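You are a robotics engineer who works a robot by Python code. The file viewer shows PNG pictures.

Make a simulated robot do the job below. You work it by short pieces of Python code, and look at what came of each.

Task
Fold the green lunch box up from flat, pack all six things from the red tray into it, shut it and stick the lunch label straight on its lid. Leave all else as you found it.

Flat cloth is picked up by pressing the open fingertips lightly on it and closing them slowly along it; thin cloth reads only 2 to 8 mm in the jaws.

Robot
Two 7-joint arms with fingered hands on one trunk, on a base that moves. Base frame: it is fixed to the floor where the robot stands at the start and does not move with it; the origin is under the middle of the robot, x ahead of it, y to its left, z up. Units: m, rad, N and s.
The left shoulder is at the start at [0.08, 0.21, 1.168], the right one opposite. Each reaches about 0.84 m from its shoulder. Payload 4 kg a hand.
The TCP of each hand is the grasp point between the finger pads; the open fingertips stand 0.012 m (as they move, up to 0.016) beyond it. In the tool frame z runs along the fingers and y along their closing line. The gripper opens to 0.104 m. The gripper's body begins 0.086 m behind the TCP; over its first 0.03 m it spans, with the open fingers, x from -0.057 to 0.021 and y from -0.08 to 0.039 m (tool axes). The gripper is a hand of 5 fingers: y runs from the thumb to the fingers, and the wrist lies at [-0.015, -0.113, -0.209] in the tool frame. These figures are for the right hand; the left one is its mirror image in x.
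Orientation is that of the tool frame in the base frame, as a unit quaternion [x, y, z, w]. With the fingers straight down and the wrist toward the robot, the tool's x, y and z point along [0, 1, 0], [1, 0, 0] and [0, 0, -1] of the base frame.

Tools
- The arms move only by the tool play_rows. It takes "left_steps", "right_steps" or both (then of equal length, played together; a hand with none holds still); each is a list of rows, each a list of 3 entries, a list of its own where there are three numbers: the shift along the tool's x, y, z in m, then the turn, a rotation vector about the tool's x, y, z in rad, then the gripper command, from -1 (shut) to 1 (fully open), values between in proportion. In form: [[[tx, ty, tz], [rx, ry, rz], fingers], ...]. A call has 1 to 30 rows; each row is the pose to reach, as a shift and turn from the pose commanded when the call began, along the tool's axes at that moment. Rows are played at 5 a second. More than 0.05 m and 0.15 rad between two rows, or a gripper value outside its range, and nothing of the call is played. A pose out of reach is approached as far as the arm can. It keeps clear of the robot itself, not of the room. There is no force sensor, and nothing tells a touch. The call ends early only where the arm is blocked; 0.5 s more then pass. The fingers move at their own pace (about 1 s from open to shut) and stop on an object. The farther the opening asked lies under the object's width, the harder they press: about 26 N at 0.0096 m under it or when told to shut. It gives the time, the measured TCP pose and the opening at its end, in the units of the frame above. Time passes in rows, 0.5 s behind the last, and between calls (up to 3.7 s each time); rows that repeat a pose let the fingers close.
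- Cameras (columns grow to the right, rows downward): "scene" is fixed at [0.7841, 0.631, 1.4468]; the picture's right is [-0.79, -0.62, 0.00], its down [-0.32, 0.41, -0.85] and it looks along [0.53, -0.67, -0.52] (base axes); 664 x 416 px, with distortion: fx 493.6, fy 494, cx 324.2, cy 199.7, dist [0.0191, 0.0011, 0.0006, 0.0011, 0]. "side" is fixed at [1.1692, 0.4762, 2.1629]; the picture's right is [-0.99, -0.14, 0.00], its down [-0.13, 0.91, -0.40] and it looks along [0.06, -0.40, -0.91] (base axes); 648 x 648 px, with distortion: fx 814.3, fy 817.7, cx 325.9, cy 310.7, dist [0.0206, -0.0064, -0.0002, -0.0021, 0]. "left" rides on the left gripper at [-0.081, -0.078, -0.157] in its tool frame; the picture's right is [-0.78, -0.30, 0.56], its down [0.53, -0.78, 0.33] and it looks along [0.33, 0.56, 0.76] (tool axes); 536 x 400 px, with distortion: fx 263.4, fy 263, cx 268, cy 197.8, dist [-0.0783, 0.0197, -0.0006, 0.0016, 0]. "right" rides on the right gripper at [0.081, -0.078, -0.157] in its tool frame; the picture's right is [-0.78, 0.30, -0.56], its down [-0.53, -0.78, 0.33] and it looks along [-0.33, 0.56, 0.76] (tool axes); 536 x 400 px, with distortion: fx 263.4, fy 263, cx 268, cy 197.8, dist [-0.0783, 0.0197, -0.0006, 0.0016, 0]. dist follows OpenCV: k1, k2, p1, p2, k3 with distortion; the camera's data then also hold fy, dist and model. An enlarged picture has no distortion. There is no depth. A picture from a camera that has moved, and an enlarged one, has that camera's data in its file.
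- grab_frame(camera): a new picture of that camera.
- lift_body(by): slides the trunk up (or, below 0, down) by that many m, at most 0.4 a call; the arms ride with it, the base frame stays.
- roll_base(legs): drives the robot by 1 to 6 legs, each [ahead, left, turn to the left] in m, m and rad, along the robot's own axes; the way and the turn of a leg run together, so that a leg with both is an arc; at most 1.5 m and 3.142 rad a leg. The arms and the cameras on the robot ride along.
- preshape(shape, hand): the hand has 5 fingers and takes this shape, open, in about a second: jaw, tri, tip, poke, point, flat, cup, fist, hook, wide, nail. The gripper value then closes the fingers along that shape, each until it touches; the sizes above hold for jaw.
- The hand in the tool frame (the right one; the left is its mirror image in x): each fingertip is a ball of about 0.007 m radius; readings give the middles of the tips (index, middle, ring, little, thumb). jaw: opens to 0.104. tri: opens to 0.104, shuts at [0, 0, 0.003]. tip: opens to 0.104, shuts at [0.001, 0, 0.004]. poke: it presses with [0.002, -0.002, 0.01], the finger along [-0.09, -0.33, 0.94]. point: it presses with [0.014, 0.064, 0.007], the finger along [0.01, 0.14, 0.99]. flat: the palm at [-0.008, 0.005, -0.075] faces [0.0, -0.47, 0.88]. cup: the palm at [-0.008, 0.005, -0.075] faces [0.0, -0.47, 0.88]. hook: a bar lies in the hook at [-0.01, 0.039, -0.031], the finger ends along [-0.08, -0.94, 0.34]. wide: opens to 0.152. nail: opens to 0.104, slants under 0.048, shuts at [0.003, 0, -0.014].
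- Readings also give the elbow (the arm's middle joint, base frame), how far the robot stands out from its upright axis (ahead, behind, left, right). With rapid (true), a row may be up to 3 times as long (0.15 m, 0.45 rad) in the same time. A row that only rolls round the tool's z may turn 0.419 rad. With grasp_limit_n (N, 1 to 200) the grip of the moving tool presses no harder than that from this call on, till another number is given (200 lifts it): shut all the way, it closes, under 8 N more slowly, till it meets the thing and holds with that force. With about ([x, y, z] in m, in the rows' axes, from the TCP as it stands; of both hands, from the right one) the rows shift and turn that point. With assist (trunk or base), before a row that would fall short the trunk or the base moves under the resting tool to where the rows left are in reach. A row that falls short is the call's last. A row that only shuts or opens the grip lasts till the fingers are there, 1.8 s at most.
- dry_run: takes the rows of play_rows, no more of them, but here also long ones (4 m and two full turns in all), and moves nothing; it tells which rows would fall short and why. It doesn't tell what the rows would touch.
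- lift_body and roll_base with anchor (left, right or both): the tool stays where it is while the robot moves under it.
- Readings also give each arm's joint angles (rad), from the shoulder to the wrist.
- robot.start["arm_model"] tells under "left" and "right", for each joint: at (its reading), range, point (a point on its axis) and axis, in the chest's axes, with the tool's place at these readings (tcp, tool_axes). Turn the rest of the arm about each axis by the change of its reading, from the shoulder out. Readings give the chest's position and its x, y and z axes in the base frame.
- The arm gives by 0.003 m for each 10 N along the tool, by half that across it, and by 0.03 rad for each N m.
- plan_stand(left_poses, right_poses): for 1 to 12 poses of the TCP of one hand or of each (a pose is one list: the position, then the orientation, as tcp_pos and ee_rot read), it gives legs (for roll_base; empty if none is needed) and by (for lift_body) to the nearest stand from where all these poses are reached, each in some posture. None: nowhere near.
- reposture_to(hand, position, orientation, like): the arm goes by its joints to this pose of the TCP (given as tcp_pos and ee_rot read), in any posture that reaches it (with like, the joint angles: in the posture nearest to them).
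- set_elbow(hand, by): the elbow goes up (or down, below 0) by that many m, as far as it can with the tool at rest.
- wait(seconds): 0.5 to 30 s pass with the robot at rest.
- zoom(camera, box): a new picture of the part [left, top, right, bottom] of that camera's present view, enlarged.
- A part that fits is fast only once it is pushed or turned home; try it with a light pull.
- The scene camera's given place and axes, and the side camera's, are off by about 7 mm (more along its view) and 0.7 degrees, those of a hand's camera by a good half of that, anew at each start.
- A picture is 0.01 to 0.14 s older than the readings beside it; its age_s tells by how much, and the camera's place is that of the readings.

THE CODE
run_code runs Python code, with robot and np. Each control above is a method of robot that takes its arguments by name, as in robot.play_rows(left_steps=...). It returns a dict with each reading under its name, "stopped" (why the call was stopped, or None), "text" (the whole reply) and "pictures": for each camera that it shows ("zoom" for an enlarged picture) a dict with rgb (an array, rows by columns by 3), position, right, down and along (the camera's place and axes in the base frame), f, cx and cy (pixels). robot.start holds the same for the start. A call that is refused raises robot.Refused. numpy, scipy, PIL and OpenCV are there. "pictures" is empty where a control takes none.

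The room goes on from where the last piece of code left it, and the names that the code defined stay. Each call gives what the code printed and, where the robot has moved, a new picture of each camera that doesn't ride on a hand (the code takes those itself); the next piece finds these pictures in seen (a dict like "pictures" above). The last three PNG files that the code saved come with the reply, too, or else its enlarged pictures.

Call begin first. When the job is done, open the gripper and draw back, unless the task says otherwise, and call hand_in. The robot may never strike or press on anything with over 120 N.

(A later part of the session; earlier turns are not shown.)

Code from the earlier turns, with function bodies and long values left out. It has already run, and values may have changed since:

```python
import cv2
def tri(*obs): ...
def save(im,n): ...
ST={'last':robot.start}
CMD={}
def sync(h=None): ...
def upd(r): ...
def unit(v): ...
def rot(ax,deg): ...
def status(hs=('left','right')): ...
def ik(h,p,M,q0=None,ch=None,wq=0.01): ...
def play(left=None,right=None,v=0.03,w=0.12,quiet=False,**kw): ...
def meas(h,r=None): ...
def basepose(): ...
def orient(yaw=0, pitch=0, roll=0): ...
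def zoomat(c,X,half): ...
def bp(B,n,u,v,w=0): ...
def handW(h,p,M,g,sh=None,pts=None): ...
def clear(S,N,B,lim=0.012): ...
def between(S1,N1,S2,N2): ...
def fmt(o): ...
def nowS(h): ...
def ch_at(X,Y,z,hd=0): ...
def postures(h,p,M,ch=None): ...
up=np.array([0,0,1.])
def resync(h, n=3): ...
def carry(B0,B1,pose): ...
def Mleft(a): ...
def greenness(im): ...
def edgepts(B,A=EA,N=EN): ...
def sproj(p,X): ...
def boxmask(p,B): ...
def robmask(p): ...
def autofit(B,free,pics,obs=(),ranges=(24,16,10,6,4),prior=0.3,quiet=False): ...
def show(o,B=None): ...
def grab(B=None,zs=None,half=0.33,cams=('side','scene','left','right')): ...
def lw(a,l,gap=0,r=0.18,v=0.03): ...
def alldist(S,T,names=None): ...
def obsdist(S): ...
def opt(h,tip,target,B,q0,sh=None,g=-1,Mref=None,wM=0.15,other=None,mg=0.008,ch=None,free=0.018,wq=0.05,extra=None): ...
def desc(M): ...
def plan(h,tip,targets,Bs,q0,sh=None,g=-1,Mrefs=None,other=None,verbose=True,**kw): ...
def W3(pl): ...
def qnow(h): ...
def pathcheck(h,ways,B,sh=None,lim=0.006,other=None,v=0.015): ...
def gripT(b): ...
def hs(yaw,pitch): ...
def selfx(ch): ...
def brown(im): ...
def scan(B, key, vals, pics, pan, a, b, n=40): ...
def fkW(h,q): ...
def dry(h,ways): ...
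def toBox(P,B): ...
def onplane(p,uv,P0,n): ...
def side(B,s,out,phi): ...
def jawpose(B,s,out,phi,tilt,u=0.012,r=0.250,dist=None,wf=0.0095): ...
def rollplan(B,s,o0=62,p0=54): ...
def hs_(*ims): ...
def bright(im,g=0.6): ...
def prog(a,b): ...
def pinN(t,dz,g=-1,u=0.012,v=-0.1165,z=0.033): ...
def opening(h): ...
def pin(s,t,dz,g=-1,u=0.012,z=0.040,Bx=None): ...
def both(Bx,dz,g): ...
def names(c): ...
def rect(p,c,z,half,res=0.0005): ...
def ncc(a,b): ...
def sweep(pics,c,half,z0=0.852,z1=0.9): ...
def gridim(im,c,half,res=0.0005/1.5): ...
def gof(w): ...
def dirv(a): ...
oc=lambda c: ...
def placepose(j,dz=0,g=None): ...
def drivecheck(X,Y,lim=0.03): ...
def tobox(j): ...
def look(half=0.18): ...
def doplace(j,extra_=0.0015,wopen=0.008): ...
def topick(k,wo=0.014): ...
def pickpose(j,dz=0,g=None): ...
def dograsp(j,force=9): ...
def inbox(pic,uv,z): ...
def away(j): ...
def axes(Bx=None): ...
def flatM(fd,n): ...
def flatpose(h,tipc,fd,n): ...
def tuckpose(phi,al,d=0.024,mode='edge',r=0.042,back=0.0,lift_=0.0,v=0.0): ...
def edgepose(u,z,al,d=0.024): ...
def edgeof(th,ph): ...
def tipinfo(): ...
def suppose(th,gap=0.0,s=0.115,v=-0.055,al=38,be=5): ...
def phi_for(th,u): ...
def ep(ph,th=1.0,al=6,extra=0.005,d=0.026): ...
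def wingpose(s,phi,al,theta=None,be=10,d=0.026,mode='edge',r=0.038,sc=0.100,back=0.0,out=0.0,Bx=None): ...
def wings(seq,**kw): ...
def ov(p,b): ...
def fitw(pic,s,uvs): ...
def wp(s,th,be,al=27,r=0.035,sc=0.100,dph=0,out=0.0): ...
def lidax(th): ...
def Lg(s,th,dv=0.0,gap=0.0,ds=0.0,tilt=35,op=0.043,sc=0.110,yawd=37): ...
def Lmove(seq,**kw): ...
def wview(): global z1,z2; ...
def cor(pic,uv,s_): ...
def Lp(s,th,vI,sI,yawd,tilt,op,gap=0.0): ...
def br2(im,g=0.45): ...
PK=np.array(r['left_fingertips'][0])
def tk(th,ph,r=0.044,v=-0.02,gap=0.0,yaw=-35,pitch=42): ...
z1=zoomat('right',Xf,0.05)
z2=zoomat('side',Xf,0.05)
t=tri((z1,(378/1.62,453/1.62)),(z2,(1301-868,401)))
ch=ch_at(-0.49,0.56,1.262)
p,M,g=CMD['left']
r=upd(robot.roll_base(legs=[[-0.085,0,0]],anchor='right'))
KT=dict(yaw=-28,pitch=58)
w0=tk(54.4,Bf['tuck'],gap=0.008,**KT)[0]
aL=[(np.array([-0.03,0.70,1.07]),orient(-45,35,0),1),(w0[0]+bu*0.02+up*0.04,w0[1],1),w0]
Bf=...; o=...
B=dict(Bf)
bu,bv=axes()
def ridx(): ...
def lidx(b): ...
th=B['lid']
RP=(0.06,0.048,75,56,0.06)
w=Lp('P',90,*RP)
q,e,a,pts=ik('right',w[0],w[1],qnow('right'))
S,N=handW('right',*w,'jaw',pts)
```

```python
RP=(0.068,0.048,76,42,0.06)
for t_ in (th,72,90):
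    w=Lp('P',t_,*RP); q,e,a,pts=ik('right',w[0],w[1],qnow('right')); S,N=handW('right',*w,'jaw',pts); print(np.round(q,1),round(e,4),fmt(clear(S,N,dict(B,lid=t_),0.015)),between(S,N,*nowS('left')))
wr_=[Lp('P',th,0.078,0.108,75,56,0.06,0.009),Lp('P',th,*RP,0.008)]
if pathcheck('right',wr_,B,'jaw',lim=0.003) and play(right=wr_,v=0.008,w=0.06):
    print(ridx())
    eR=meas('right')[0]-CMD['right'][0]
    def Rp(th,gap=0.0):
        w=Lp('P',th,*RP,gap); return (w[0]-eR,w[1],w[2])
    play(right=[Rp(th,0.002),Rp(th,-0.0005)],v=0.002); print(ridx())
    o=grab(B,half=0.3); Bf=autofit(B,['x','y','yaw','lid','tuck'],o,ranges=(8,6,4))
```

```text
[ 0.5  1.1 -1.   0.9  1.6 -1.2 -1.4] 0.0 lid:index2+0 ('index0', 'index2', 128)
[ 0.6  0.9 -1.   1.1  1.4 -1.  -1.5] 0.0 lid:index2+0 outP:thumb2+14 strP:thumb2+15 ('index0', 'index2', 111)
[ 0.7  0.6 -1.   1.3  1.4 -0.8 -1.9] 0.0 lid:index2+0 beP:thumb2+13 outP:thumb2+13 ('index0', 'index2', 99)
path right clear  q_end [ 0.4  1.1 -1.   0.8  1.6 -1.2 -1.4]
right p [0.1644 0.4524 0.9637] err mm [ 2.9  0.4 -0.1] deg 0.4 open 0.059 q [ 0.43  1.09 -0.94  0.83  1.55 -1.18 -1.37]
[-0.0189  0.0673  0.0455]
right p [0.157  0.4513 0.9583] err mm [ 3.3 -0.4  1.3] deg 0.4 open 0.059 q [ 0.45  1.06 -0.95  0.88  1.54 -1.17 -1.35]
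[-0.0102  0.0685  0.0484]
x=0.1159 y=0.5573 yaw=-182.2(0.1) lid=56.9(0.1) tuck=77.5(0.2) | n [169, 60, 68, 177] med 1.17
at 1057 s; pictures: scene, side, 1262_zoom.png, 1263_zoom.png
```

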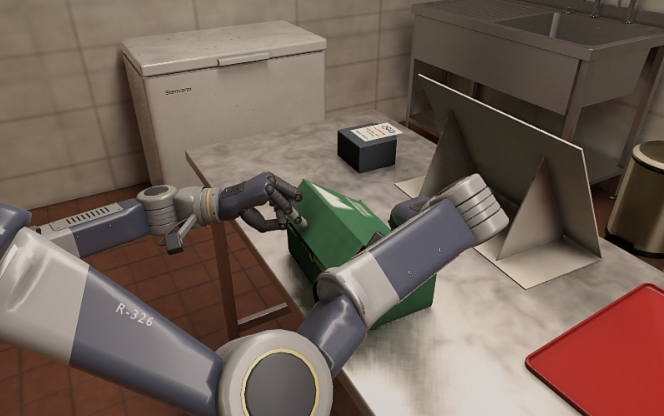

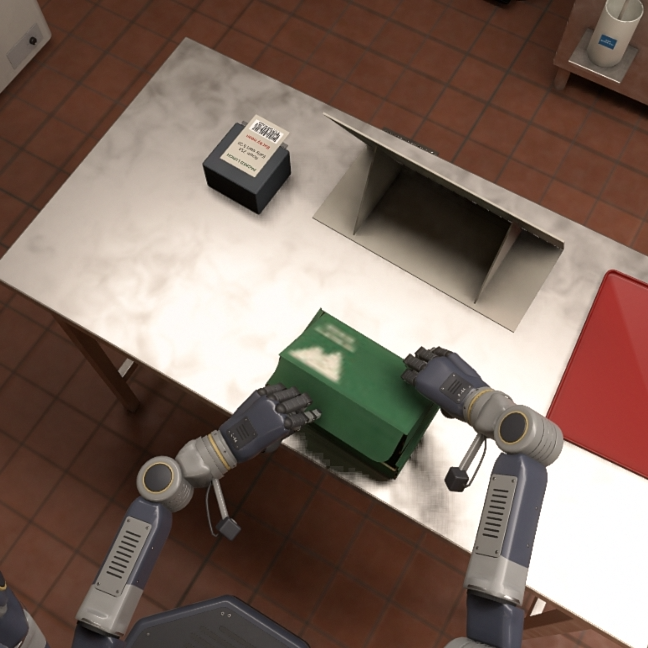

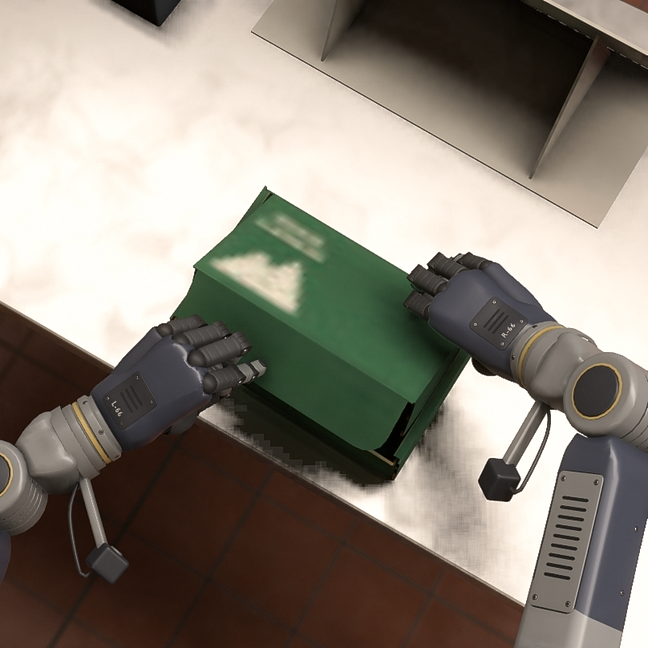

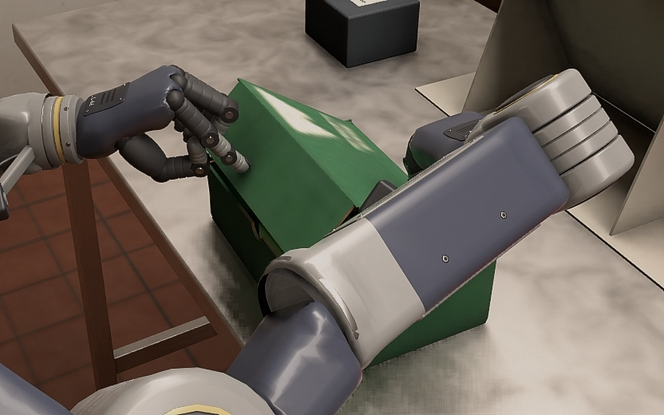

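```python
B=dict(Bf); bu,bv=axes(); print(ridx(),lidx(B))
KT=dict(yaw=-28,pitch=58)
play(left=[tk(B['lid'],ph,r=0.047,**KT)[0] for ph in (72,64,56)]+[tk(B['lid'],54,r=0.047,gap=0.008,**KT)[0]],v=0.004,quiet=True)
o=grab(B,half=0.3); Bf=autofit(dict(B,tuck=58),['x','y','yaw','lid','tuck'],o,ranges=(10,8,6,4)); B=dict(Bf); bu,bv=axes(); print(ridx())
KT=dict(yaw=-28,pitch=58,v=0.05,r=0.046)
w0=tk(B['lid'],B['tuck'],gap=0.008,**KT)[0]
q=qnow('left')
for a in ((B['lid'],60),(60,102),(70,100)):
    w,b=tk(*a,**KT); q,e,a_,pts=ik('left',w[0],w[1],q); S,N=handW('left',*w,'poke',pts)
    print('  ',a,np.round(q,1),round(e,4),fmt(clear(S,N,b,0.015)),between(S,N,*handW('right',*Lp('P',a[0],*RP),'jaw',None)))
if pathcheck('left',[w0],B,'poke',lim=0.003,other=nowS('right')): play(left=[w0],v=0.015)
show(o,B)
```

```text
[-0.0099  0.0662  0.0503] [-0.0085 -0.0209  0.0478]
x=0.1165 y=0.5570 yaw=-182.4(0.1) lid=55.5(0.1) tuck=60.2(0.3) | n [185, 75, 86, 183] med 1.67
[-0.0088  0.066   0.0507]
   (55.52940617228882, 60) [ 1.2 -0.6 -1.2  1.7  1.3 -0.5 -1.8] 0.0 tuck:index2+1 ('middle0', 'palm', 108)
   (60, 102) [ 1.3 -0.5 -1.3  1.6  1.5 -0.6 -2. ] 0.0 lid:middle0+15 tuck:index2+1 ('middle0', 'index0', 89)
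   (70, 100) [ 1.3 -0.6 -1.2  1.5  1.6 -0.6 -2.1] 0.0 front:index2+6 lid:middle0+9 tuck:index2+1 ('middle0', 'index0', 84)
path left clear  q_end [ 1.2 -0.5 -1.2  1.8  1.2 -0.5 -1.7]
left p [0.0181 0.5137 1.0112] err mm [-1.2 -0.7  0.4] deg 0.1 open 0.0 q [ 1.18 -0.55 -1.23  1.78  1.24 -0.51 -1.73]
at 1061 s; pictures: scene, side, a.png, b.png, c.png
```

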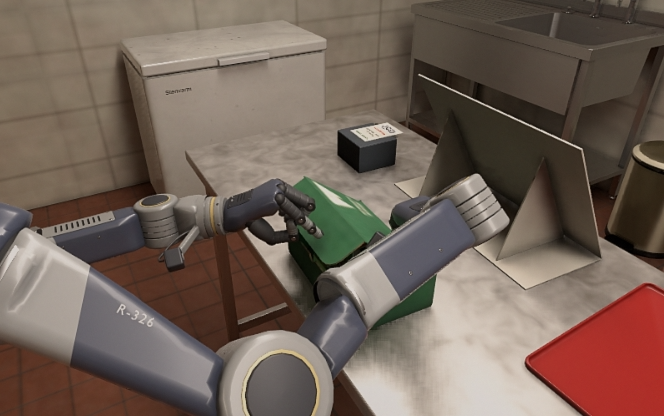

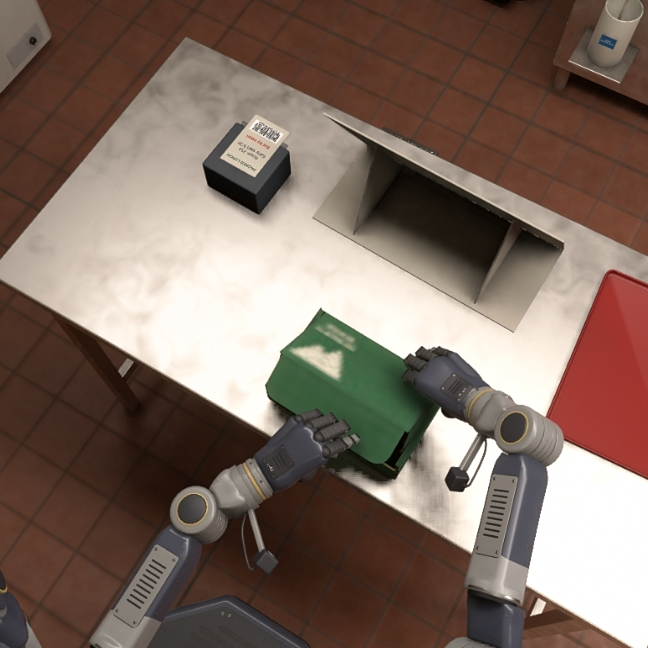

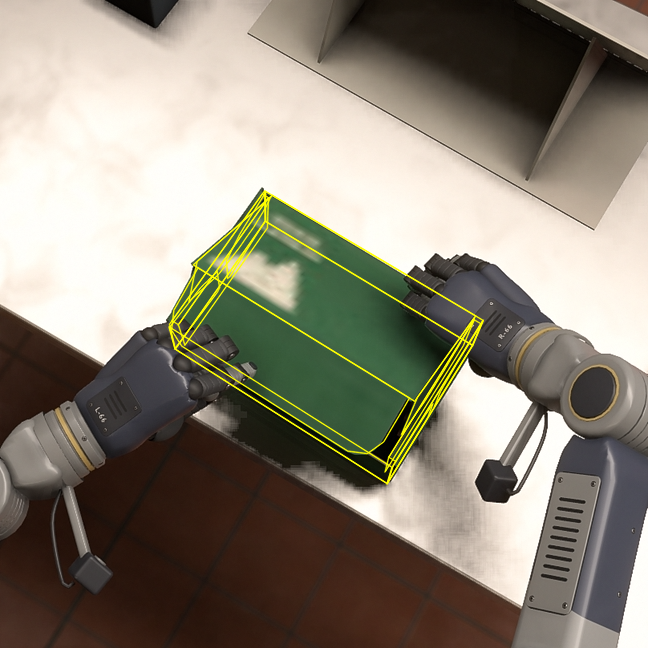

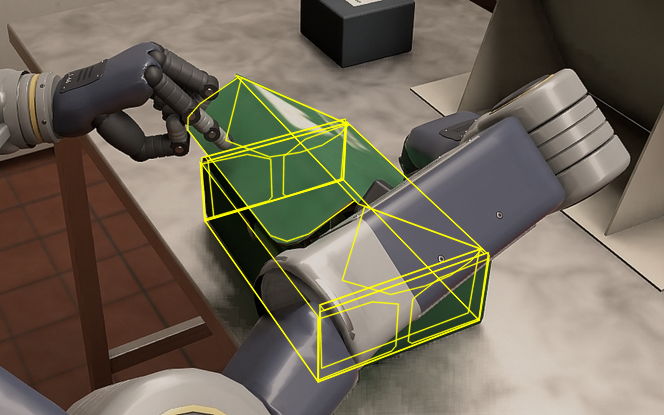

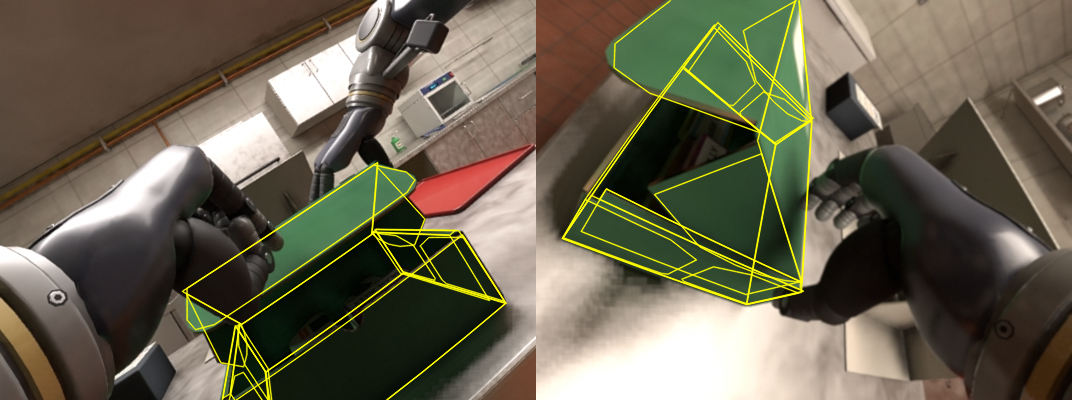

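```python
p,M,g=CMD['right']; o_,en,es=lidax(B['lid'])
th=B['lid']-0.5
wl_=[tk(th,ph,**KT)[0] for ph in (60,68,76,84,92,98,104)]
wr_=[(p+en*0.0015*min(1,(i+1)/4),M,g) for i in range(7)]
play(left=wl_,right=wr_,v=0.004)
def tstate(th0,ph0):
    global o,Bf
    o=grab(B,half=0.25); Bf=autofit(dict(B,tuck=ph0,lid=th0),['x','y','yaw','lid','tuck'],o,ranges=(10,8,6,4))
    print('tuck tip (u,z)',np.round(toBox(bp(Bf,'tuck',-0.373,0,-0.002),Bf)[[0,2]],4),'left tip',lidx(Bf))
tstate(56,100)
show(o,Bf)
save(np.hstack([br2(zoomat('right',bp(B,'base',0.07,0.09,0.085),0.07)['rgb']),br2(zoomat('left',bp(B,'base',0.08,0.09,0.085),0.08)['rgb'])]),'b.png')
```

```text
left p [0.0426 0.5146 0.9768] err mm [-1.3  1.3 -0.1] deg 0.3 open 0.0 q [ 1.34 -0.5  -1.32  1.61  1.42 -0.52 -1.9 ]
right p [0.157  0.4533 0.9567] err mm [4.2 1.6 0.9] deg 0.4 open 0.0594 q [ 0.45  1.05 -0.95  0.88  1.54 -1.17 -1.36]
x=0.1176 y=0.5569 yaw=-182.9(0.1) lid=58.2(0.1) tuck=107.1(3.9) | n [157, 52, 48, 190] med 1.66
tuck tip (u,z) [0.0684 0.0932] left tip [-0.0132  0.0488  0.0388]
at 1064 s; pictures: scene, side, a.png, c.png, b.png
```

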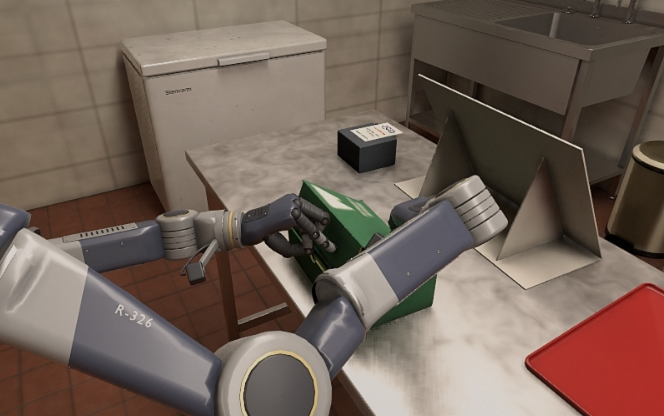

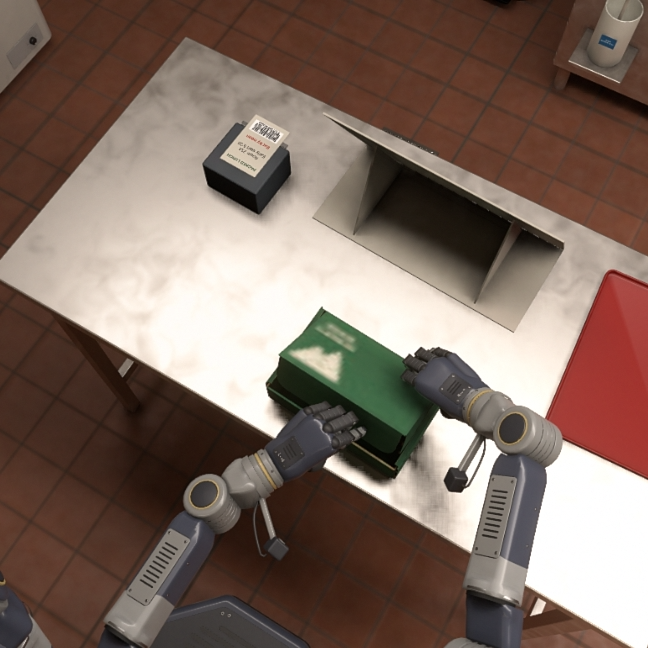

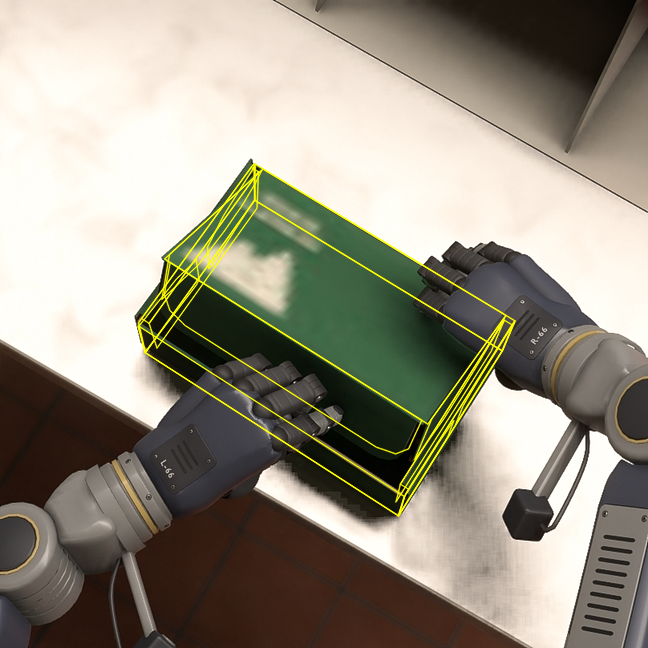

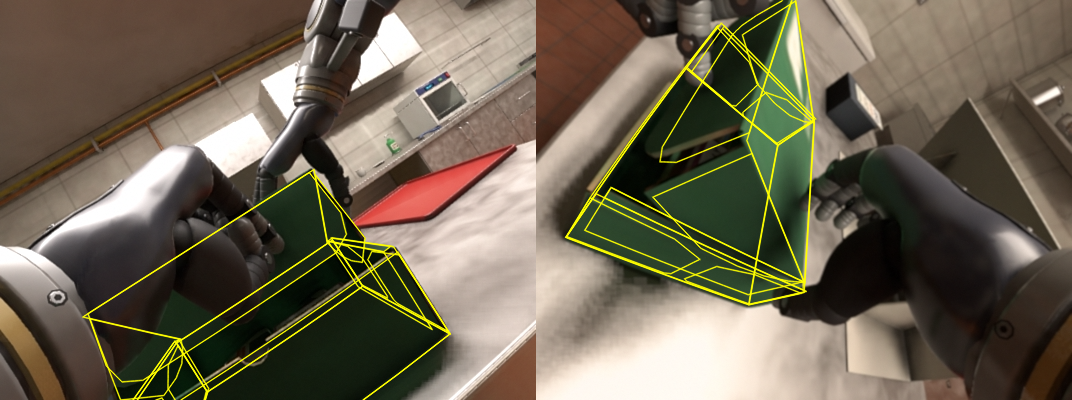

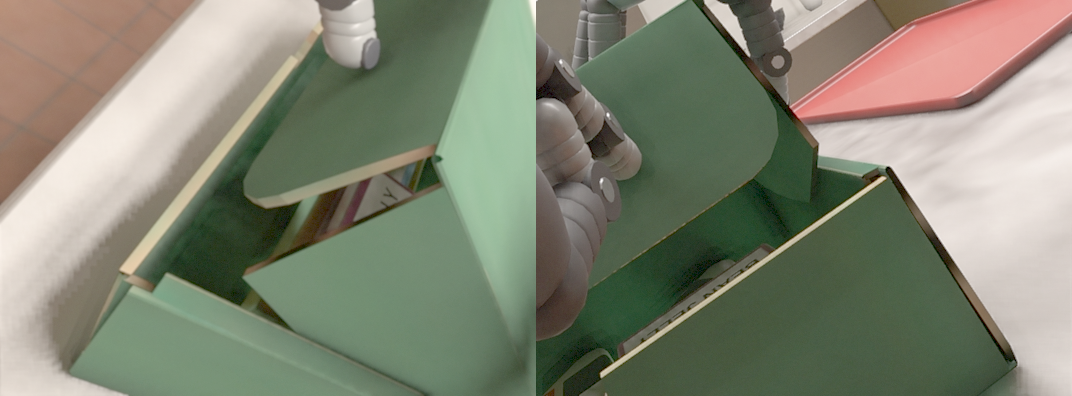

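```python
zr=zoomat('right',bp(B,'base',0.07,0.09,0.085),0.07); zl=zoomat('left',bp(B,'base',0.08,0.09,0.085),0.08)
for nm,a,b in (('tuck vertex1',(268,199),(240,112)),('tuck vertex2',(248,193),(235,161)),('tuck tip',(244,180),(216,181)),('wall corner',(121,270),(349,175))):
    t=tri((zr,a),(zl,b)); print(nm,np.round(toBox(t[0],Bf),4),t[1])
for ph in (94,97,100,103): 
    b=dict(Bf,tuck=ph); print(ph,[np.round(toBox(bp(b,'tuck',u_,v_,-0.002),Bf),4) for u_,v_ in ((-0.35,0.107),(-0.366,0.1),(-0.373,0.085))])
save(np.hstack([cv2.resize(br2(zr['rgb']),None,fx=1.5,fy=1.5),cv2.resize(br2(zl['rgb']),None,fx=1.5,fy=1.5)]),'a.png')
```

```text
tuck vertex1 [0.0687 0.103  0.1072] [0.0002, 0.0002]
tuck vertex2 [0.0715 0.0926 0.0941] [0.0013, 0.0013]
tuck tip [0.0731 0.0847 0.0912] [0.0033, 0.0033]
wall corner [0.0835 0.1179 0.0737] [0.001, 0.001]
94 [array([0.0711, 0.107 , 0.1195]), array([0.0788, 0.1   , 0.1055]), array([0.0821, 0.085 , 0.0993])]
97 [array([0.0691, 0.107 , 0.1184]), array([0.0761, 0.1   , 0.104 ]), array([0.0791, 0.085 , 0.0977])]
100 [array([0.0671, 0.107 , 0.1173]), array([0.0733, 0.1   , 0.1026]), array([0.076 , 0.085 , 0.0961])]
103 [array([0.065 , 0.107 , 0.1164]), array([0.0705, 0.1   , 0.1014]), array([0.0728, 0.085 , 0.0948])]
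at 1064 s; pictures: a.png
```

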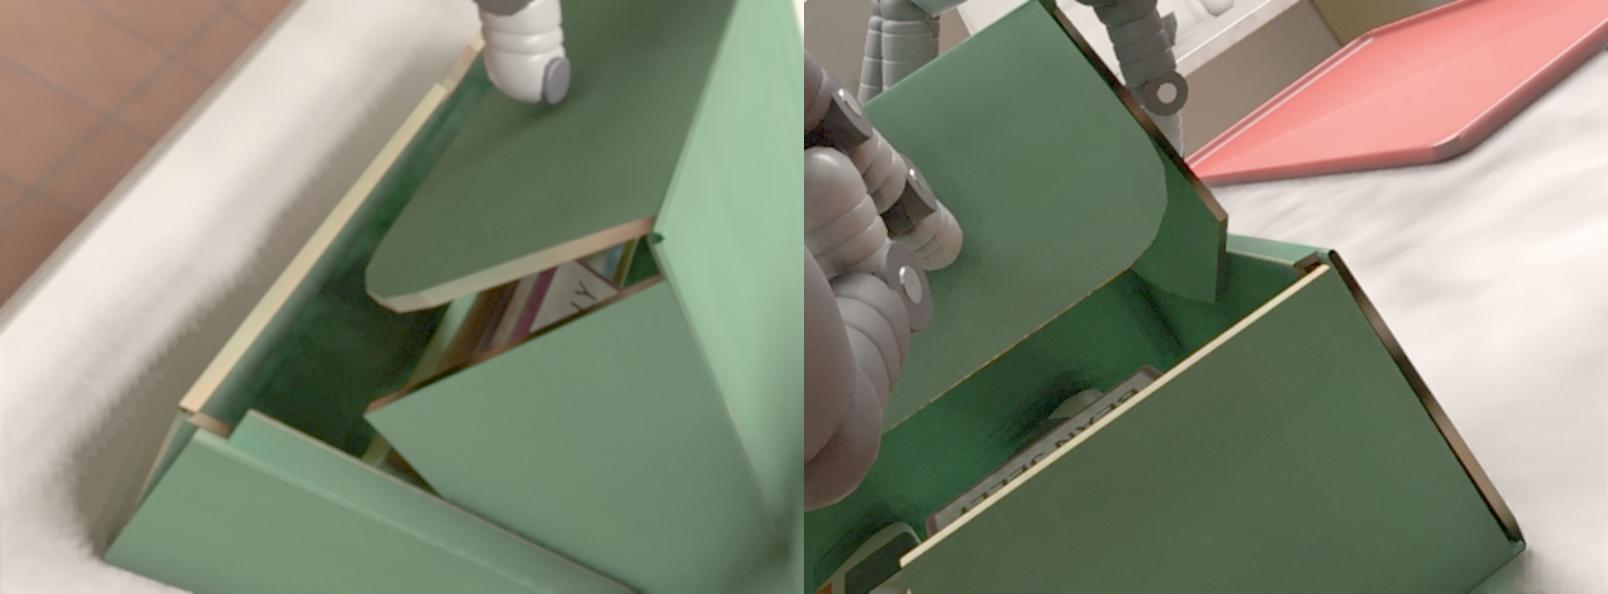

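```python
B=dict(Bf,tuck=100); bu,bv=axes()
HG=bp(B,'lid',-0.1525,0,0)
def about(h,deg,turn=1.0,base=None):
    p,M,g=base or CMD[h]; t=np.array(ST['last'][h+'_fingertips'][0]); c=p+M@t
    Rm=rot(bv,deg); 
    if (Rm@up)@bu<0: Rm=Rm.T
    Rt=rot(bv,deg*turn)
    if (Rt@up)@bu<0: Rt=Rt.T
    c2=HG+Rm@(c-HG); M2=Rt@M; return (c2-M2@t,M2,g)
ds=[2,4,6,8,9.5,11]
wl_=[about('left',d,0.0) for d in ds]; wr_=[about('right',d,1.0) for d in ds]
S,N=handW('left',*wl_[-1],'poke',None); print(fmt(clear(S,N,dict(B,lid=B['lid']+11),0.02)))
play(left=wl_,right=wr_,v=0.003,w=0.04)
zr=zoomat('right',bp(B,'base',0.07,0.09,0.08),0.07); zl=zoomat('left',bp(B,'base',0.08,0.05,0.075),0.1)
save(np.hstack([cv2.resize(br2(zr['rgb']),None,fx=1.5,fy=1.5),cv2.resize(br2(zl['rgb']),None,fx=1.5,fy=1.5)]),'a.png')
save(br2(zoomat('side',bp(B,'base',0.04,0.0,0.08),0.16)['rgb'],0.6),'b.png')
```

```text
front:index2+16 lid:middle0+7 tuck:index2-1
left p [0.0347 0.5152 0.9473] err mm [-2.4  1.5  0.2] deg 0.3 open 0.0 q [ 1.31 -0.51 -1.24  1.54  1.56 -0.57 -2.08]
right p [0.1515 0.4535 0.9479] err mm [4.  1.5 0.5] deg 0.5 open 0.0592 q [ 0.56  0.93 -1.    1.09  1.46 -1.02 -1.43]
at 1067 s; pictures: scene, side, a.png, b.png
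```

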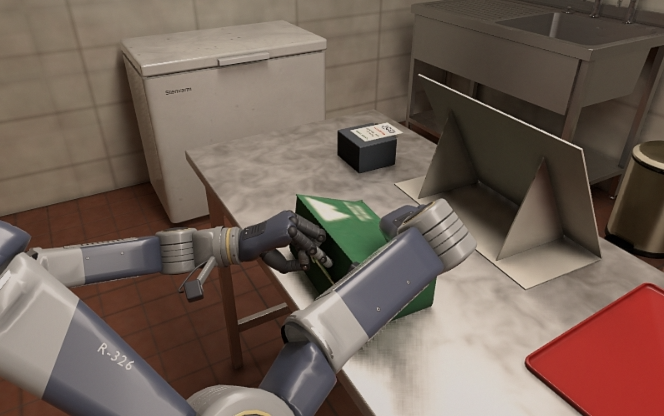

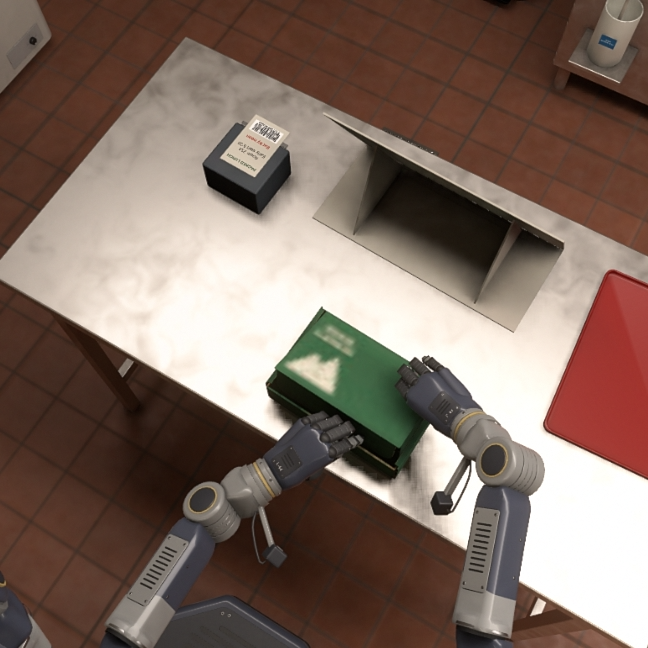

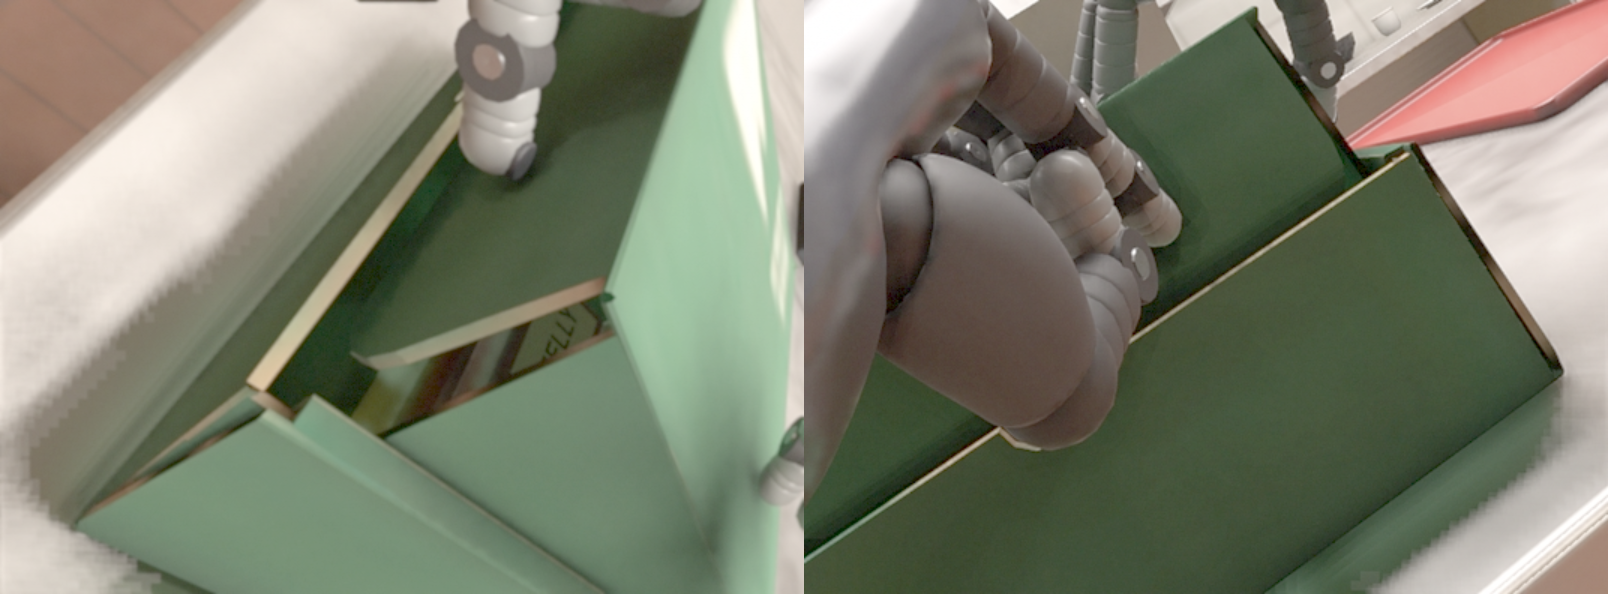

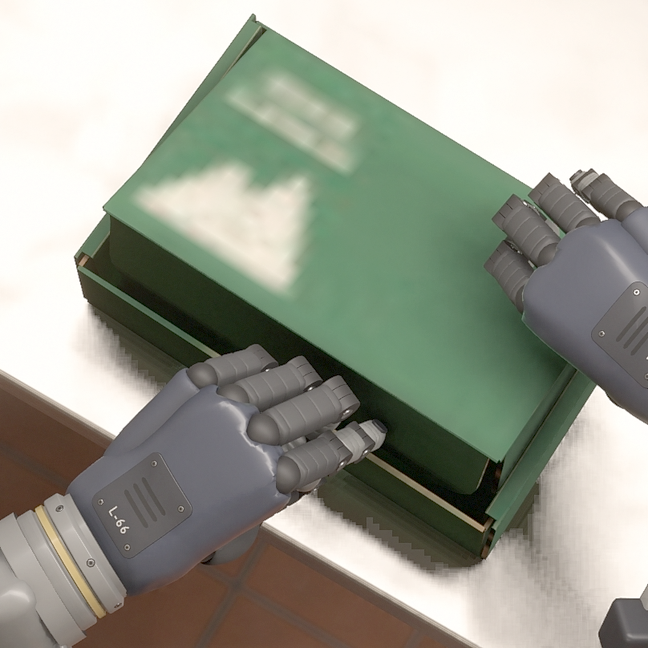

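```python
ds=[1.8,3.5]
play(left=[about('left',d,0.0) for d in ds],right=[about('right',d,1.0) for d in ds],v=0.003,w=0.04)
p,M,g=CMD['left']
play(left=[(p+bu*0.006+up*0.002,M,g),(p+bu*0.014+up*0.005,M,g)],v=0.002,quiet=True)
play(left=[(p+bu*0.05+up*0.03,M,g)],v=0.012,quiet=True)
o=grab(B,half=0.25); Bf=autofit(dict(B,lid=72,tuck=95),['x','y','yaw','lid'],o,ranges=(10,8,6,4))
zr=zoomat('right',bp(B,'base',0.07,0.09,0.08),0.07); zl=zoomat('left',bp(B,'base',0.08,0.02,0.075),0.14)
save(np.hstack([cv2.resize(br2(zr['rgb']),None,fx=1.5,fy=1.5),cv2.resize(br2(zl['rgb']),None,fx=1.5,fy=1.5)]),'a.png')
save(br2(zoomat('side',bp(B,'base',0.04,0.0,0.08),0.16)['rgb'],0.6),'b.png')
```

```text
left p [0.0339 0.5134 0.9374] err mm [-2.2 -0.2  0. ] deg 0.3 open 0.0 q [ 1.31 -0.52 -1.22  1.5   1.6  -0.6  -2.13]
right p [0.1489 0.4539 0.9459] err mm [2.6 1.8 1.3] deg 0.3 open 0.0597 q [ 0.59  0.88 -1.01  1.14  1.43 -0.98 -1.45]
x=0.1190 y=0.5576 yaw=-182.2(0.1) lid=73.0(0.1) | n [139, 59, 55, 137] med 1.63
at 1072 s; pictures: scene, side, a.png, b.png
```

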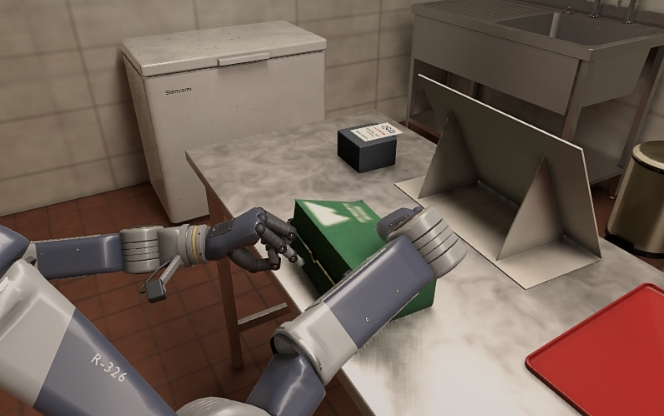

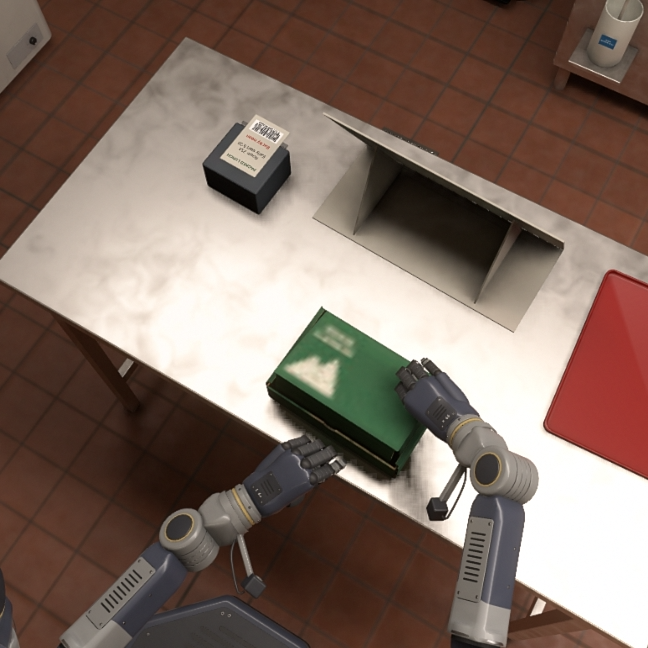

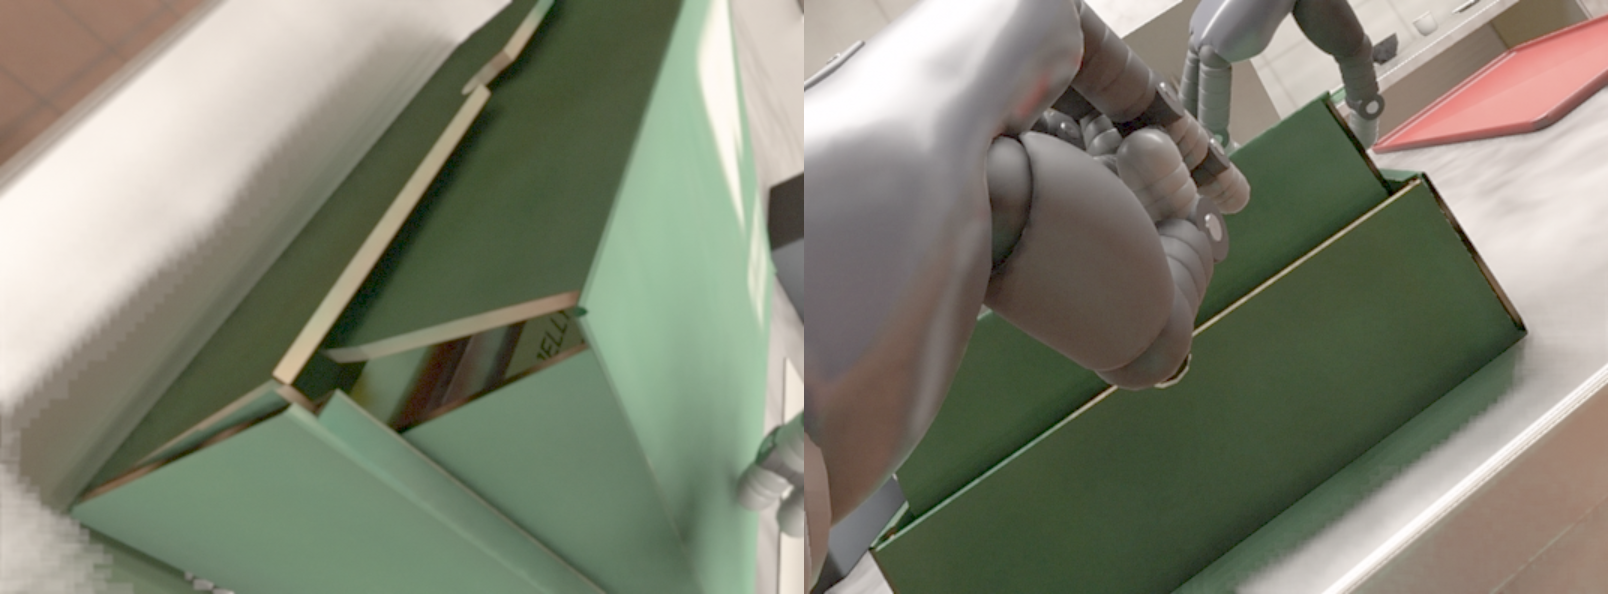

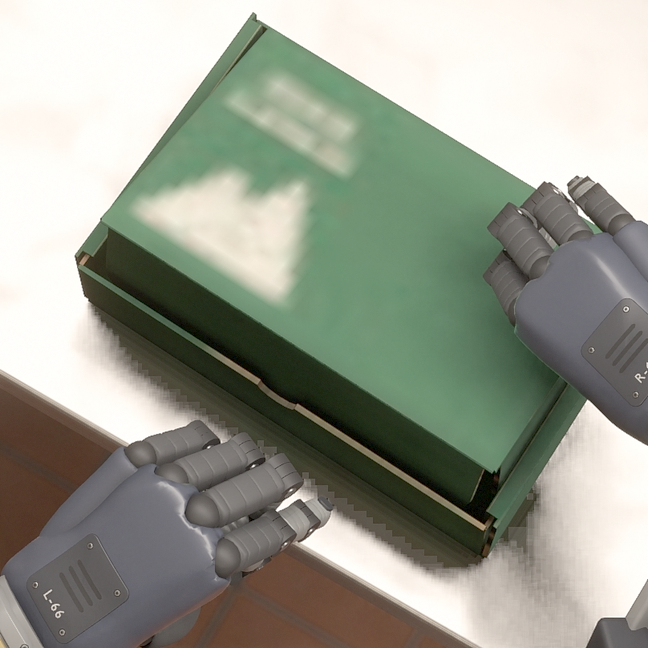

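```python
B=dict(Bf,tuck=96); bu,bv=axes()
def lk(th,s=0.135,v=-0.015,gap=0.0,yaw=-45,pitch=22):
    b=dict(B,lid=th); M=orient(yaw,pitch,0); c=bp(b,'lid',-0.1525-s,v,-0.0015-0.0065-gap)
    return (c-M@PK,M,1.0)
p,M,g=CMD['left']
aL=[(p+up*0.05-bv*0.04,M,g),lk(73,gap=0.04),lk(73,gap=0.005)]
for t_ in (73,91):
    w=lk(t_); q,e,a,pts=ik('left',w[0],w[1],qnow('left')); S,N=handW('left',*w,'poke',pts); print(np.round(q,1),round(e,4),fmt(clear(S,N,dict(B,lid=t_),0.015)),between(S,N,*nowS('right')))
if pathcheck('left',aL,B,'poke',lim=0.003,other=nowS('right')) and play(left=aL,v=0.015):
    play(left=[lk(t_) for t_ in (73,76,79)],v=0.003)
    p,M,g=CMD['right']; play(right=[(p+up*0.02,M,g),(p+up*0.04+bv*0.05,M,g)],v=0.008,quiet=True)
    for t_ in (82,85,87,89,90,91):
        play(left=[lk(t_)],v=0.003,quiet=True); e=meas('left')[0]-CMD['left'][0]; print(t_,np.round(e*1000,1),round(meas('left')[0][2],4))
        if e[2]>0.005: break
    zr=zoomat('right',bp(B,'base',0.03,0.06,0.07),0.13)
    save(cv2.resize(br2(zr['rgb']),None,fx=1.5,fy=1.5),'a.png')
    save(br2(zoomat('side',bp(B,'base',0.0,0.0,0.07),0.16)['rgb'],0.6),'b.png')
```

```text
[ 0.4  0.5 -0.7  1.6  0.7 -1.  -0.4] 0.0 lid:index2-1 tuck:thumb1+10 ('middle0', 'index0', 66)
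[ 0.4  0.4 -0.7  1.6  0.7 -0.9 -0.5] 0.0 lid:index2+0 tuck:index2+12 ('middle0', 'index0', 67)
path left clear miss 0.034 q_end [ 1.8 -0.9 -1.6  1.8  0.1 -1.2 -1.3]
at 1072 s; pictures: none, as the robot has not moved
```

```python
p,M,g=CMD['left']
play(left=[(p+up*0.06-bv*0.08+bu*0.01,M,g)],v=0.015)
print(ST['last']['left_elbow'])
dry('left',[lk(73,gap=0.04),lk(73,gap=0.005),lk(91)]);
for q_ in postures('left',*lk(73,gap=0.04)[:2]): print(np.round(q_[0] if isinstance(q_,tuple) else q_,2))
```

```text
left p [-0.0196  0.5962  1.028 ] err mm [ 1.1 -0.3  0.6] deg 0.2 open 0.0 q [ 0.58 -0.38 -0.61  2.    1.33 -0.52 -1.49]
[1.5691, 0.5897, 0.9887]
DRY ['every row is in reach', 'left fingertips at the last pose, as now bent (base frame): [[1.219, 0.099, 0.932], [1.244, 0.097, 0.977], [1.256, 0.085, 0.983], [1.264, 0.074, 0.989], [1.235, 0.11, 0.972]]']
   left [ 0.44  0.69 -0.84  1.59  0.8  -1.02 -0.27] err 0.000 0.0 margin 0.98 elbow [-0.25  0.86  1.02]
   left [ 0.54  0.79 -1.04  1.59  0.87 -0.93 -0.17] err 0.000 0.0 margin 0.98 elbow [-0.24  0.89  1.04]
   left [-0.01  0.54 -0.17  1.59 -2.52  1.21  2.63] err 0.000 0.0 margin 0.34 elbow [-0.27  0.77  0.99]
[ 0.44  0.69 -0.84  1.59  0.8  -1.02 -0.27]
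[ 0.54  0.79 -1.04  1.59  0.87 -0.93 -0.17]
[-0.01  0.54 -0.17  1.59 -2.52  1.21  2.63]
at 1074 s; pictures: scene, side
```

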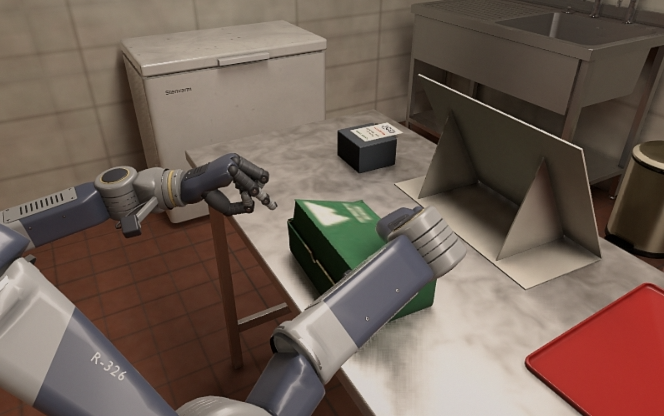

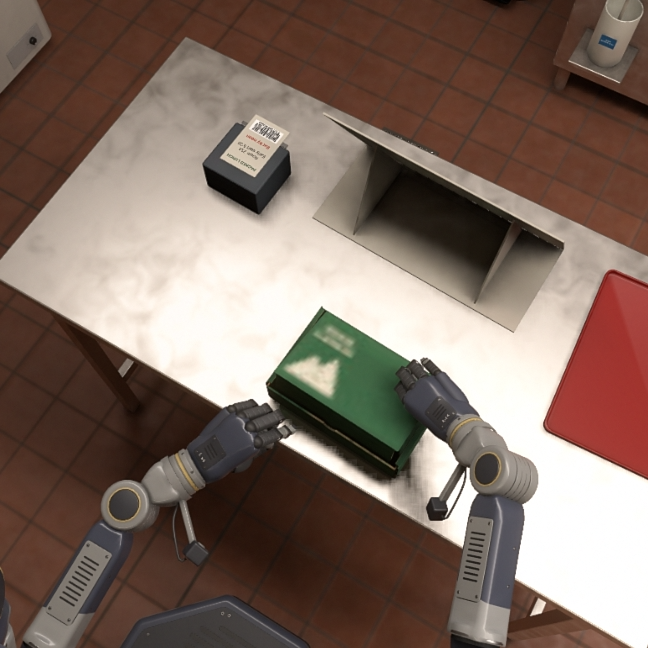

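```python
aL=[lk(73,gap=0.04),lk(73,gap=0.005)]
if pathcheck('left',aL,B,'poke',lim=0.003,other=nowS('right')) and play(left=aL,v=0.015):
    play(left=[lk(t_) for t_ in (73,76,79)],v=0.003)
    p,M,g=CMD['right']; play(right=[(p+up*0.02,M,g),(p+up*0.04+bv*0.05,M,g)],v=0.008,quiet=True)
    for t_ in (82,85,87,89,90,91):
        play(left=[lk(t_)],v=0.003,quiet=True); e=meas('left')[0]-CMD['left'][0]; print(t_,np.round(e*1000,1),round(meas('left')[0][2],4))
        if e[2]>0.005: break
    zr=zoomat('right',bp(B,'base',0.03,0.06,0.07),0.13)
    save(cv2.resize(br2(zr['rgb']),None,fx=1.5,fy=1.5),'a.png')
    save(br2(zoomat('side',bp(B,'base',0.0,0.0,0.07),0.16)['rgb'],0.6),'b.png')
```

```text
path left clear  q_end [ 0.4  0.5 -0.7  1.6  0.7 -1.  -0.4]
left p [0.0747 0.5778 0.9812] err mm [-1.7  0.8 -0.5] deg 0.1 open 0.0 q [ 0.47  0.57 -0.85  1.61  0.76 -0.98 -0.33]
left p [0.0691 0.5778 0.9628] err mm [-1.3  0.6 -0.8] deg 0.1 open 0.0 q [ 0.48  0.52 -0.86  1.61  0.75 -0.95 -0.37]
82 [ 0.1  0.  -0.1] 0.9566
85 [-1.3  1.1  0.5] 0.9502
87 [-1.   0.5  1.4] 0.9465
89 [-0.6  1.4  0.6] 0.941
90 [0.2 1.1 0.4] 0.9384
91 [-0.6  2.7 -0.1] 0.9356
at 1087 s; pictures: scene, side, a.png, b.png
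```

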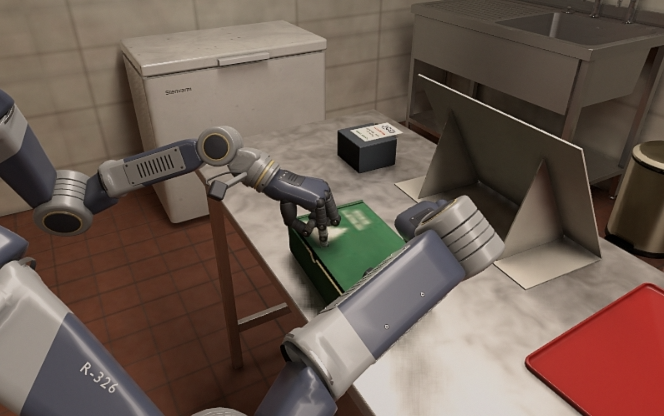

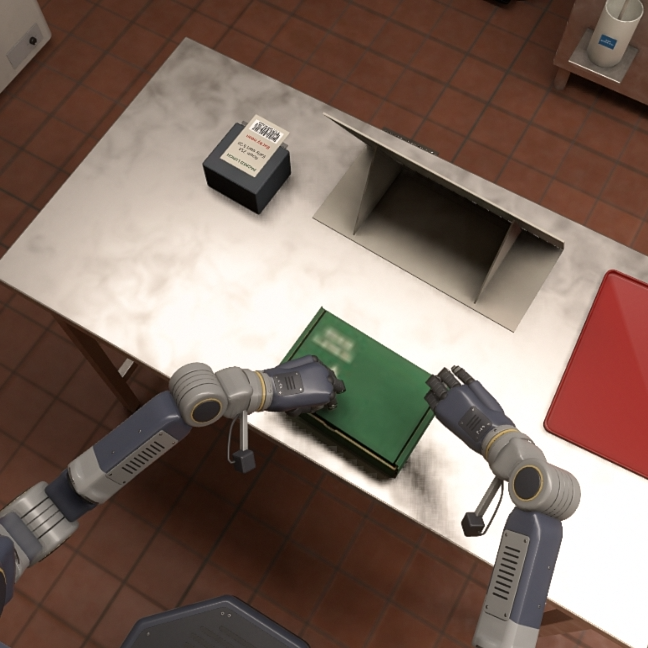

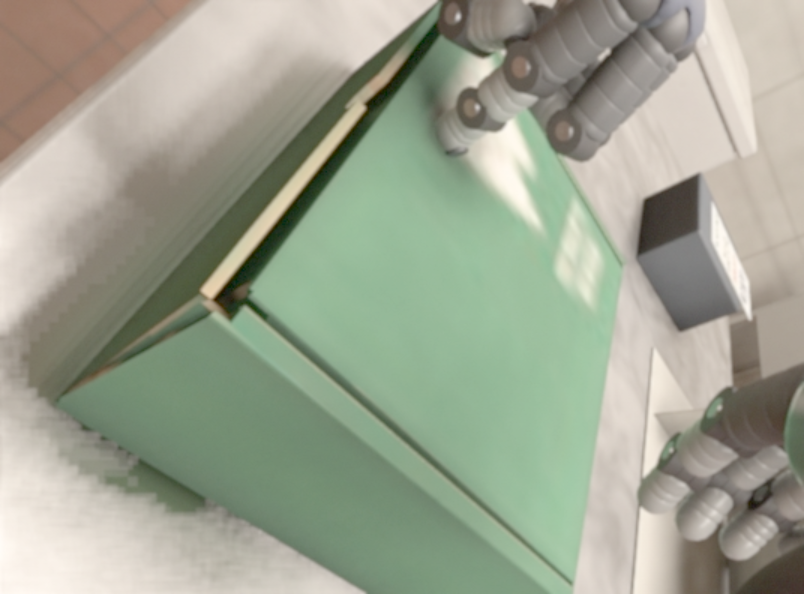

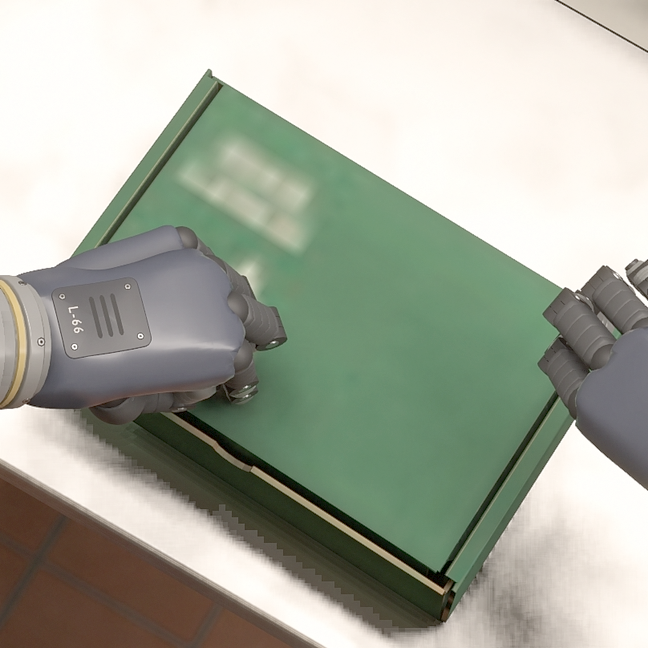

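```python
for t_ in (92,93,94,95):
    play(left=[lk(t_)],v=0.002,quiet=True); e=meas('left')[0]-CMD['left'][0]; print(t_,np.round(e*1000,1),round(meas('left')[0][2],4),ST['last']['left_fingertips'][0])
    if e[2]>0.003: break
robot.wait(seconds=20)
XC=bp(B,'base',0.07,0.10,0.072)
ims=[zoomat('right',XC,0.04)['rgb']]
play(left=[lk(88)],v=0.002,quiet=True); play(left=[lk(90,gap=0.04)],v=0.008,quiet=True)
ims.append(zoomat('right',XC,0.04)['rgb'])
robot.wait(seconds=30); ims.append(zoomat('right',XC,0.04)['rgb'])
robot.wait(seconds=30); ims.append(zoomat('right',XC,0.04)['rgb'])
save(br2(np.vstack([np.hstack(ims[:2]),np.hstack(ims[2:])])),'a.png')
```

```text
92 [-0.8  0.8  0.3] 0.9336 [-0.0025, 0.0021, 0.003]
93 [ 0.1  1.5 -0.2] 0.9307 [-0.0025, 0.0021, 0.003]
94 [ 0.6 -0.6  2.9] 0.9315 [-0.0017, 0.0011, 0.0027]
95 [ 0.7 -0.7  5.1] 0.9313 [-0.0017, 0.0011, 0.0027]
at 1174 s; pictures: scene, side, a.png
```

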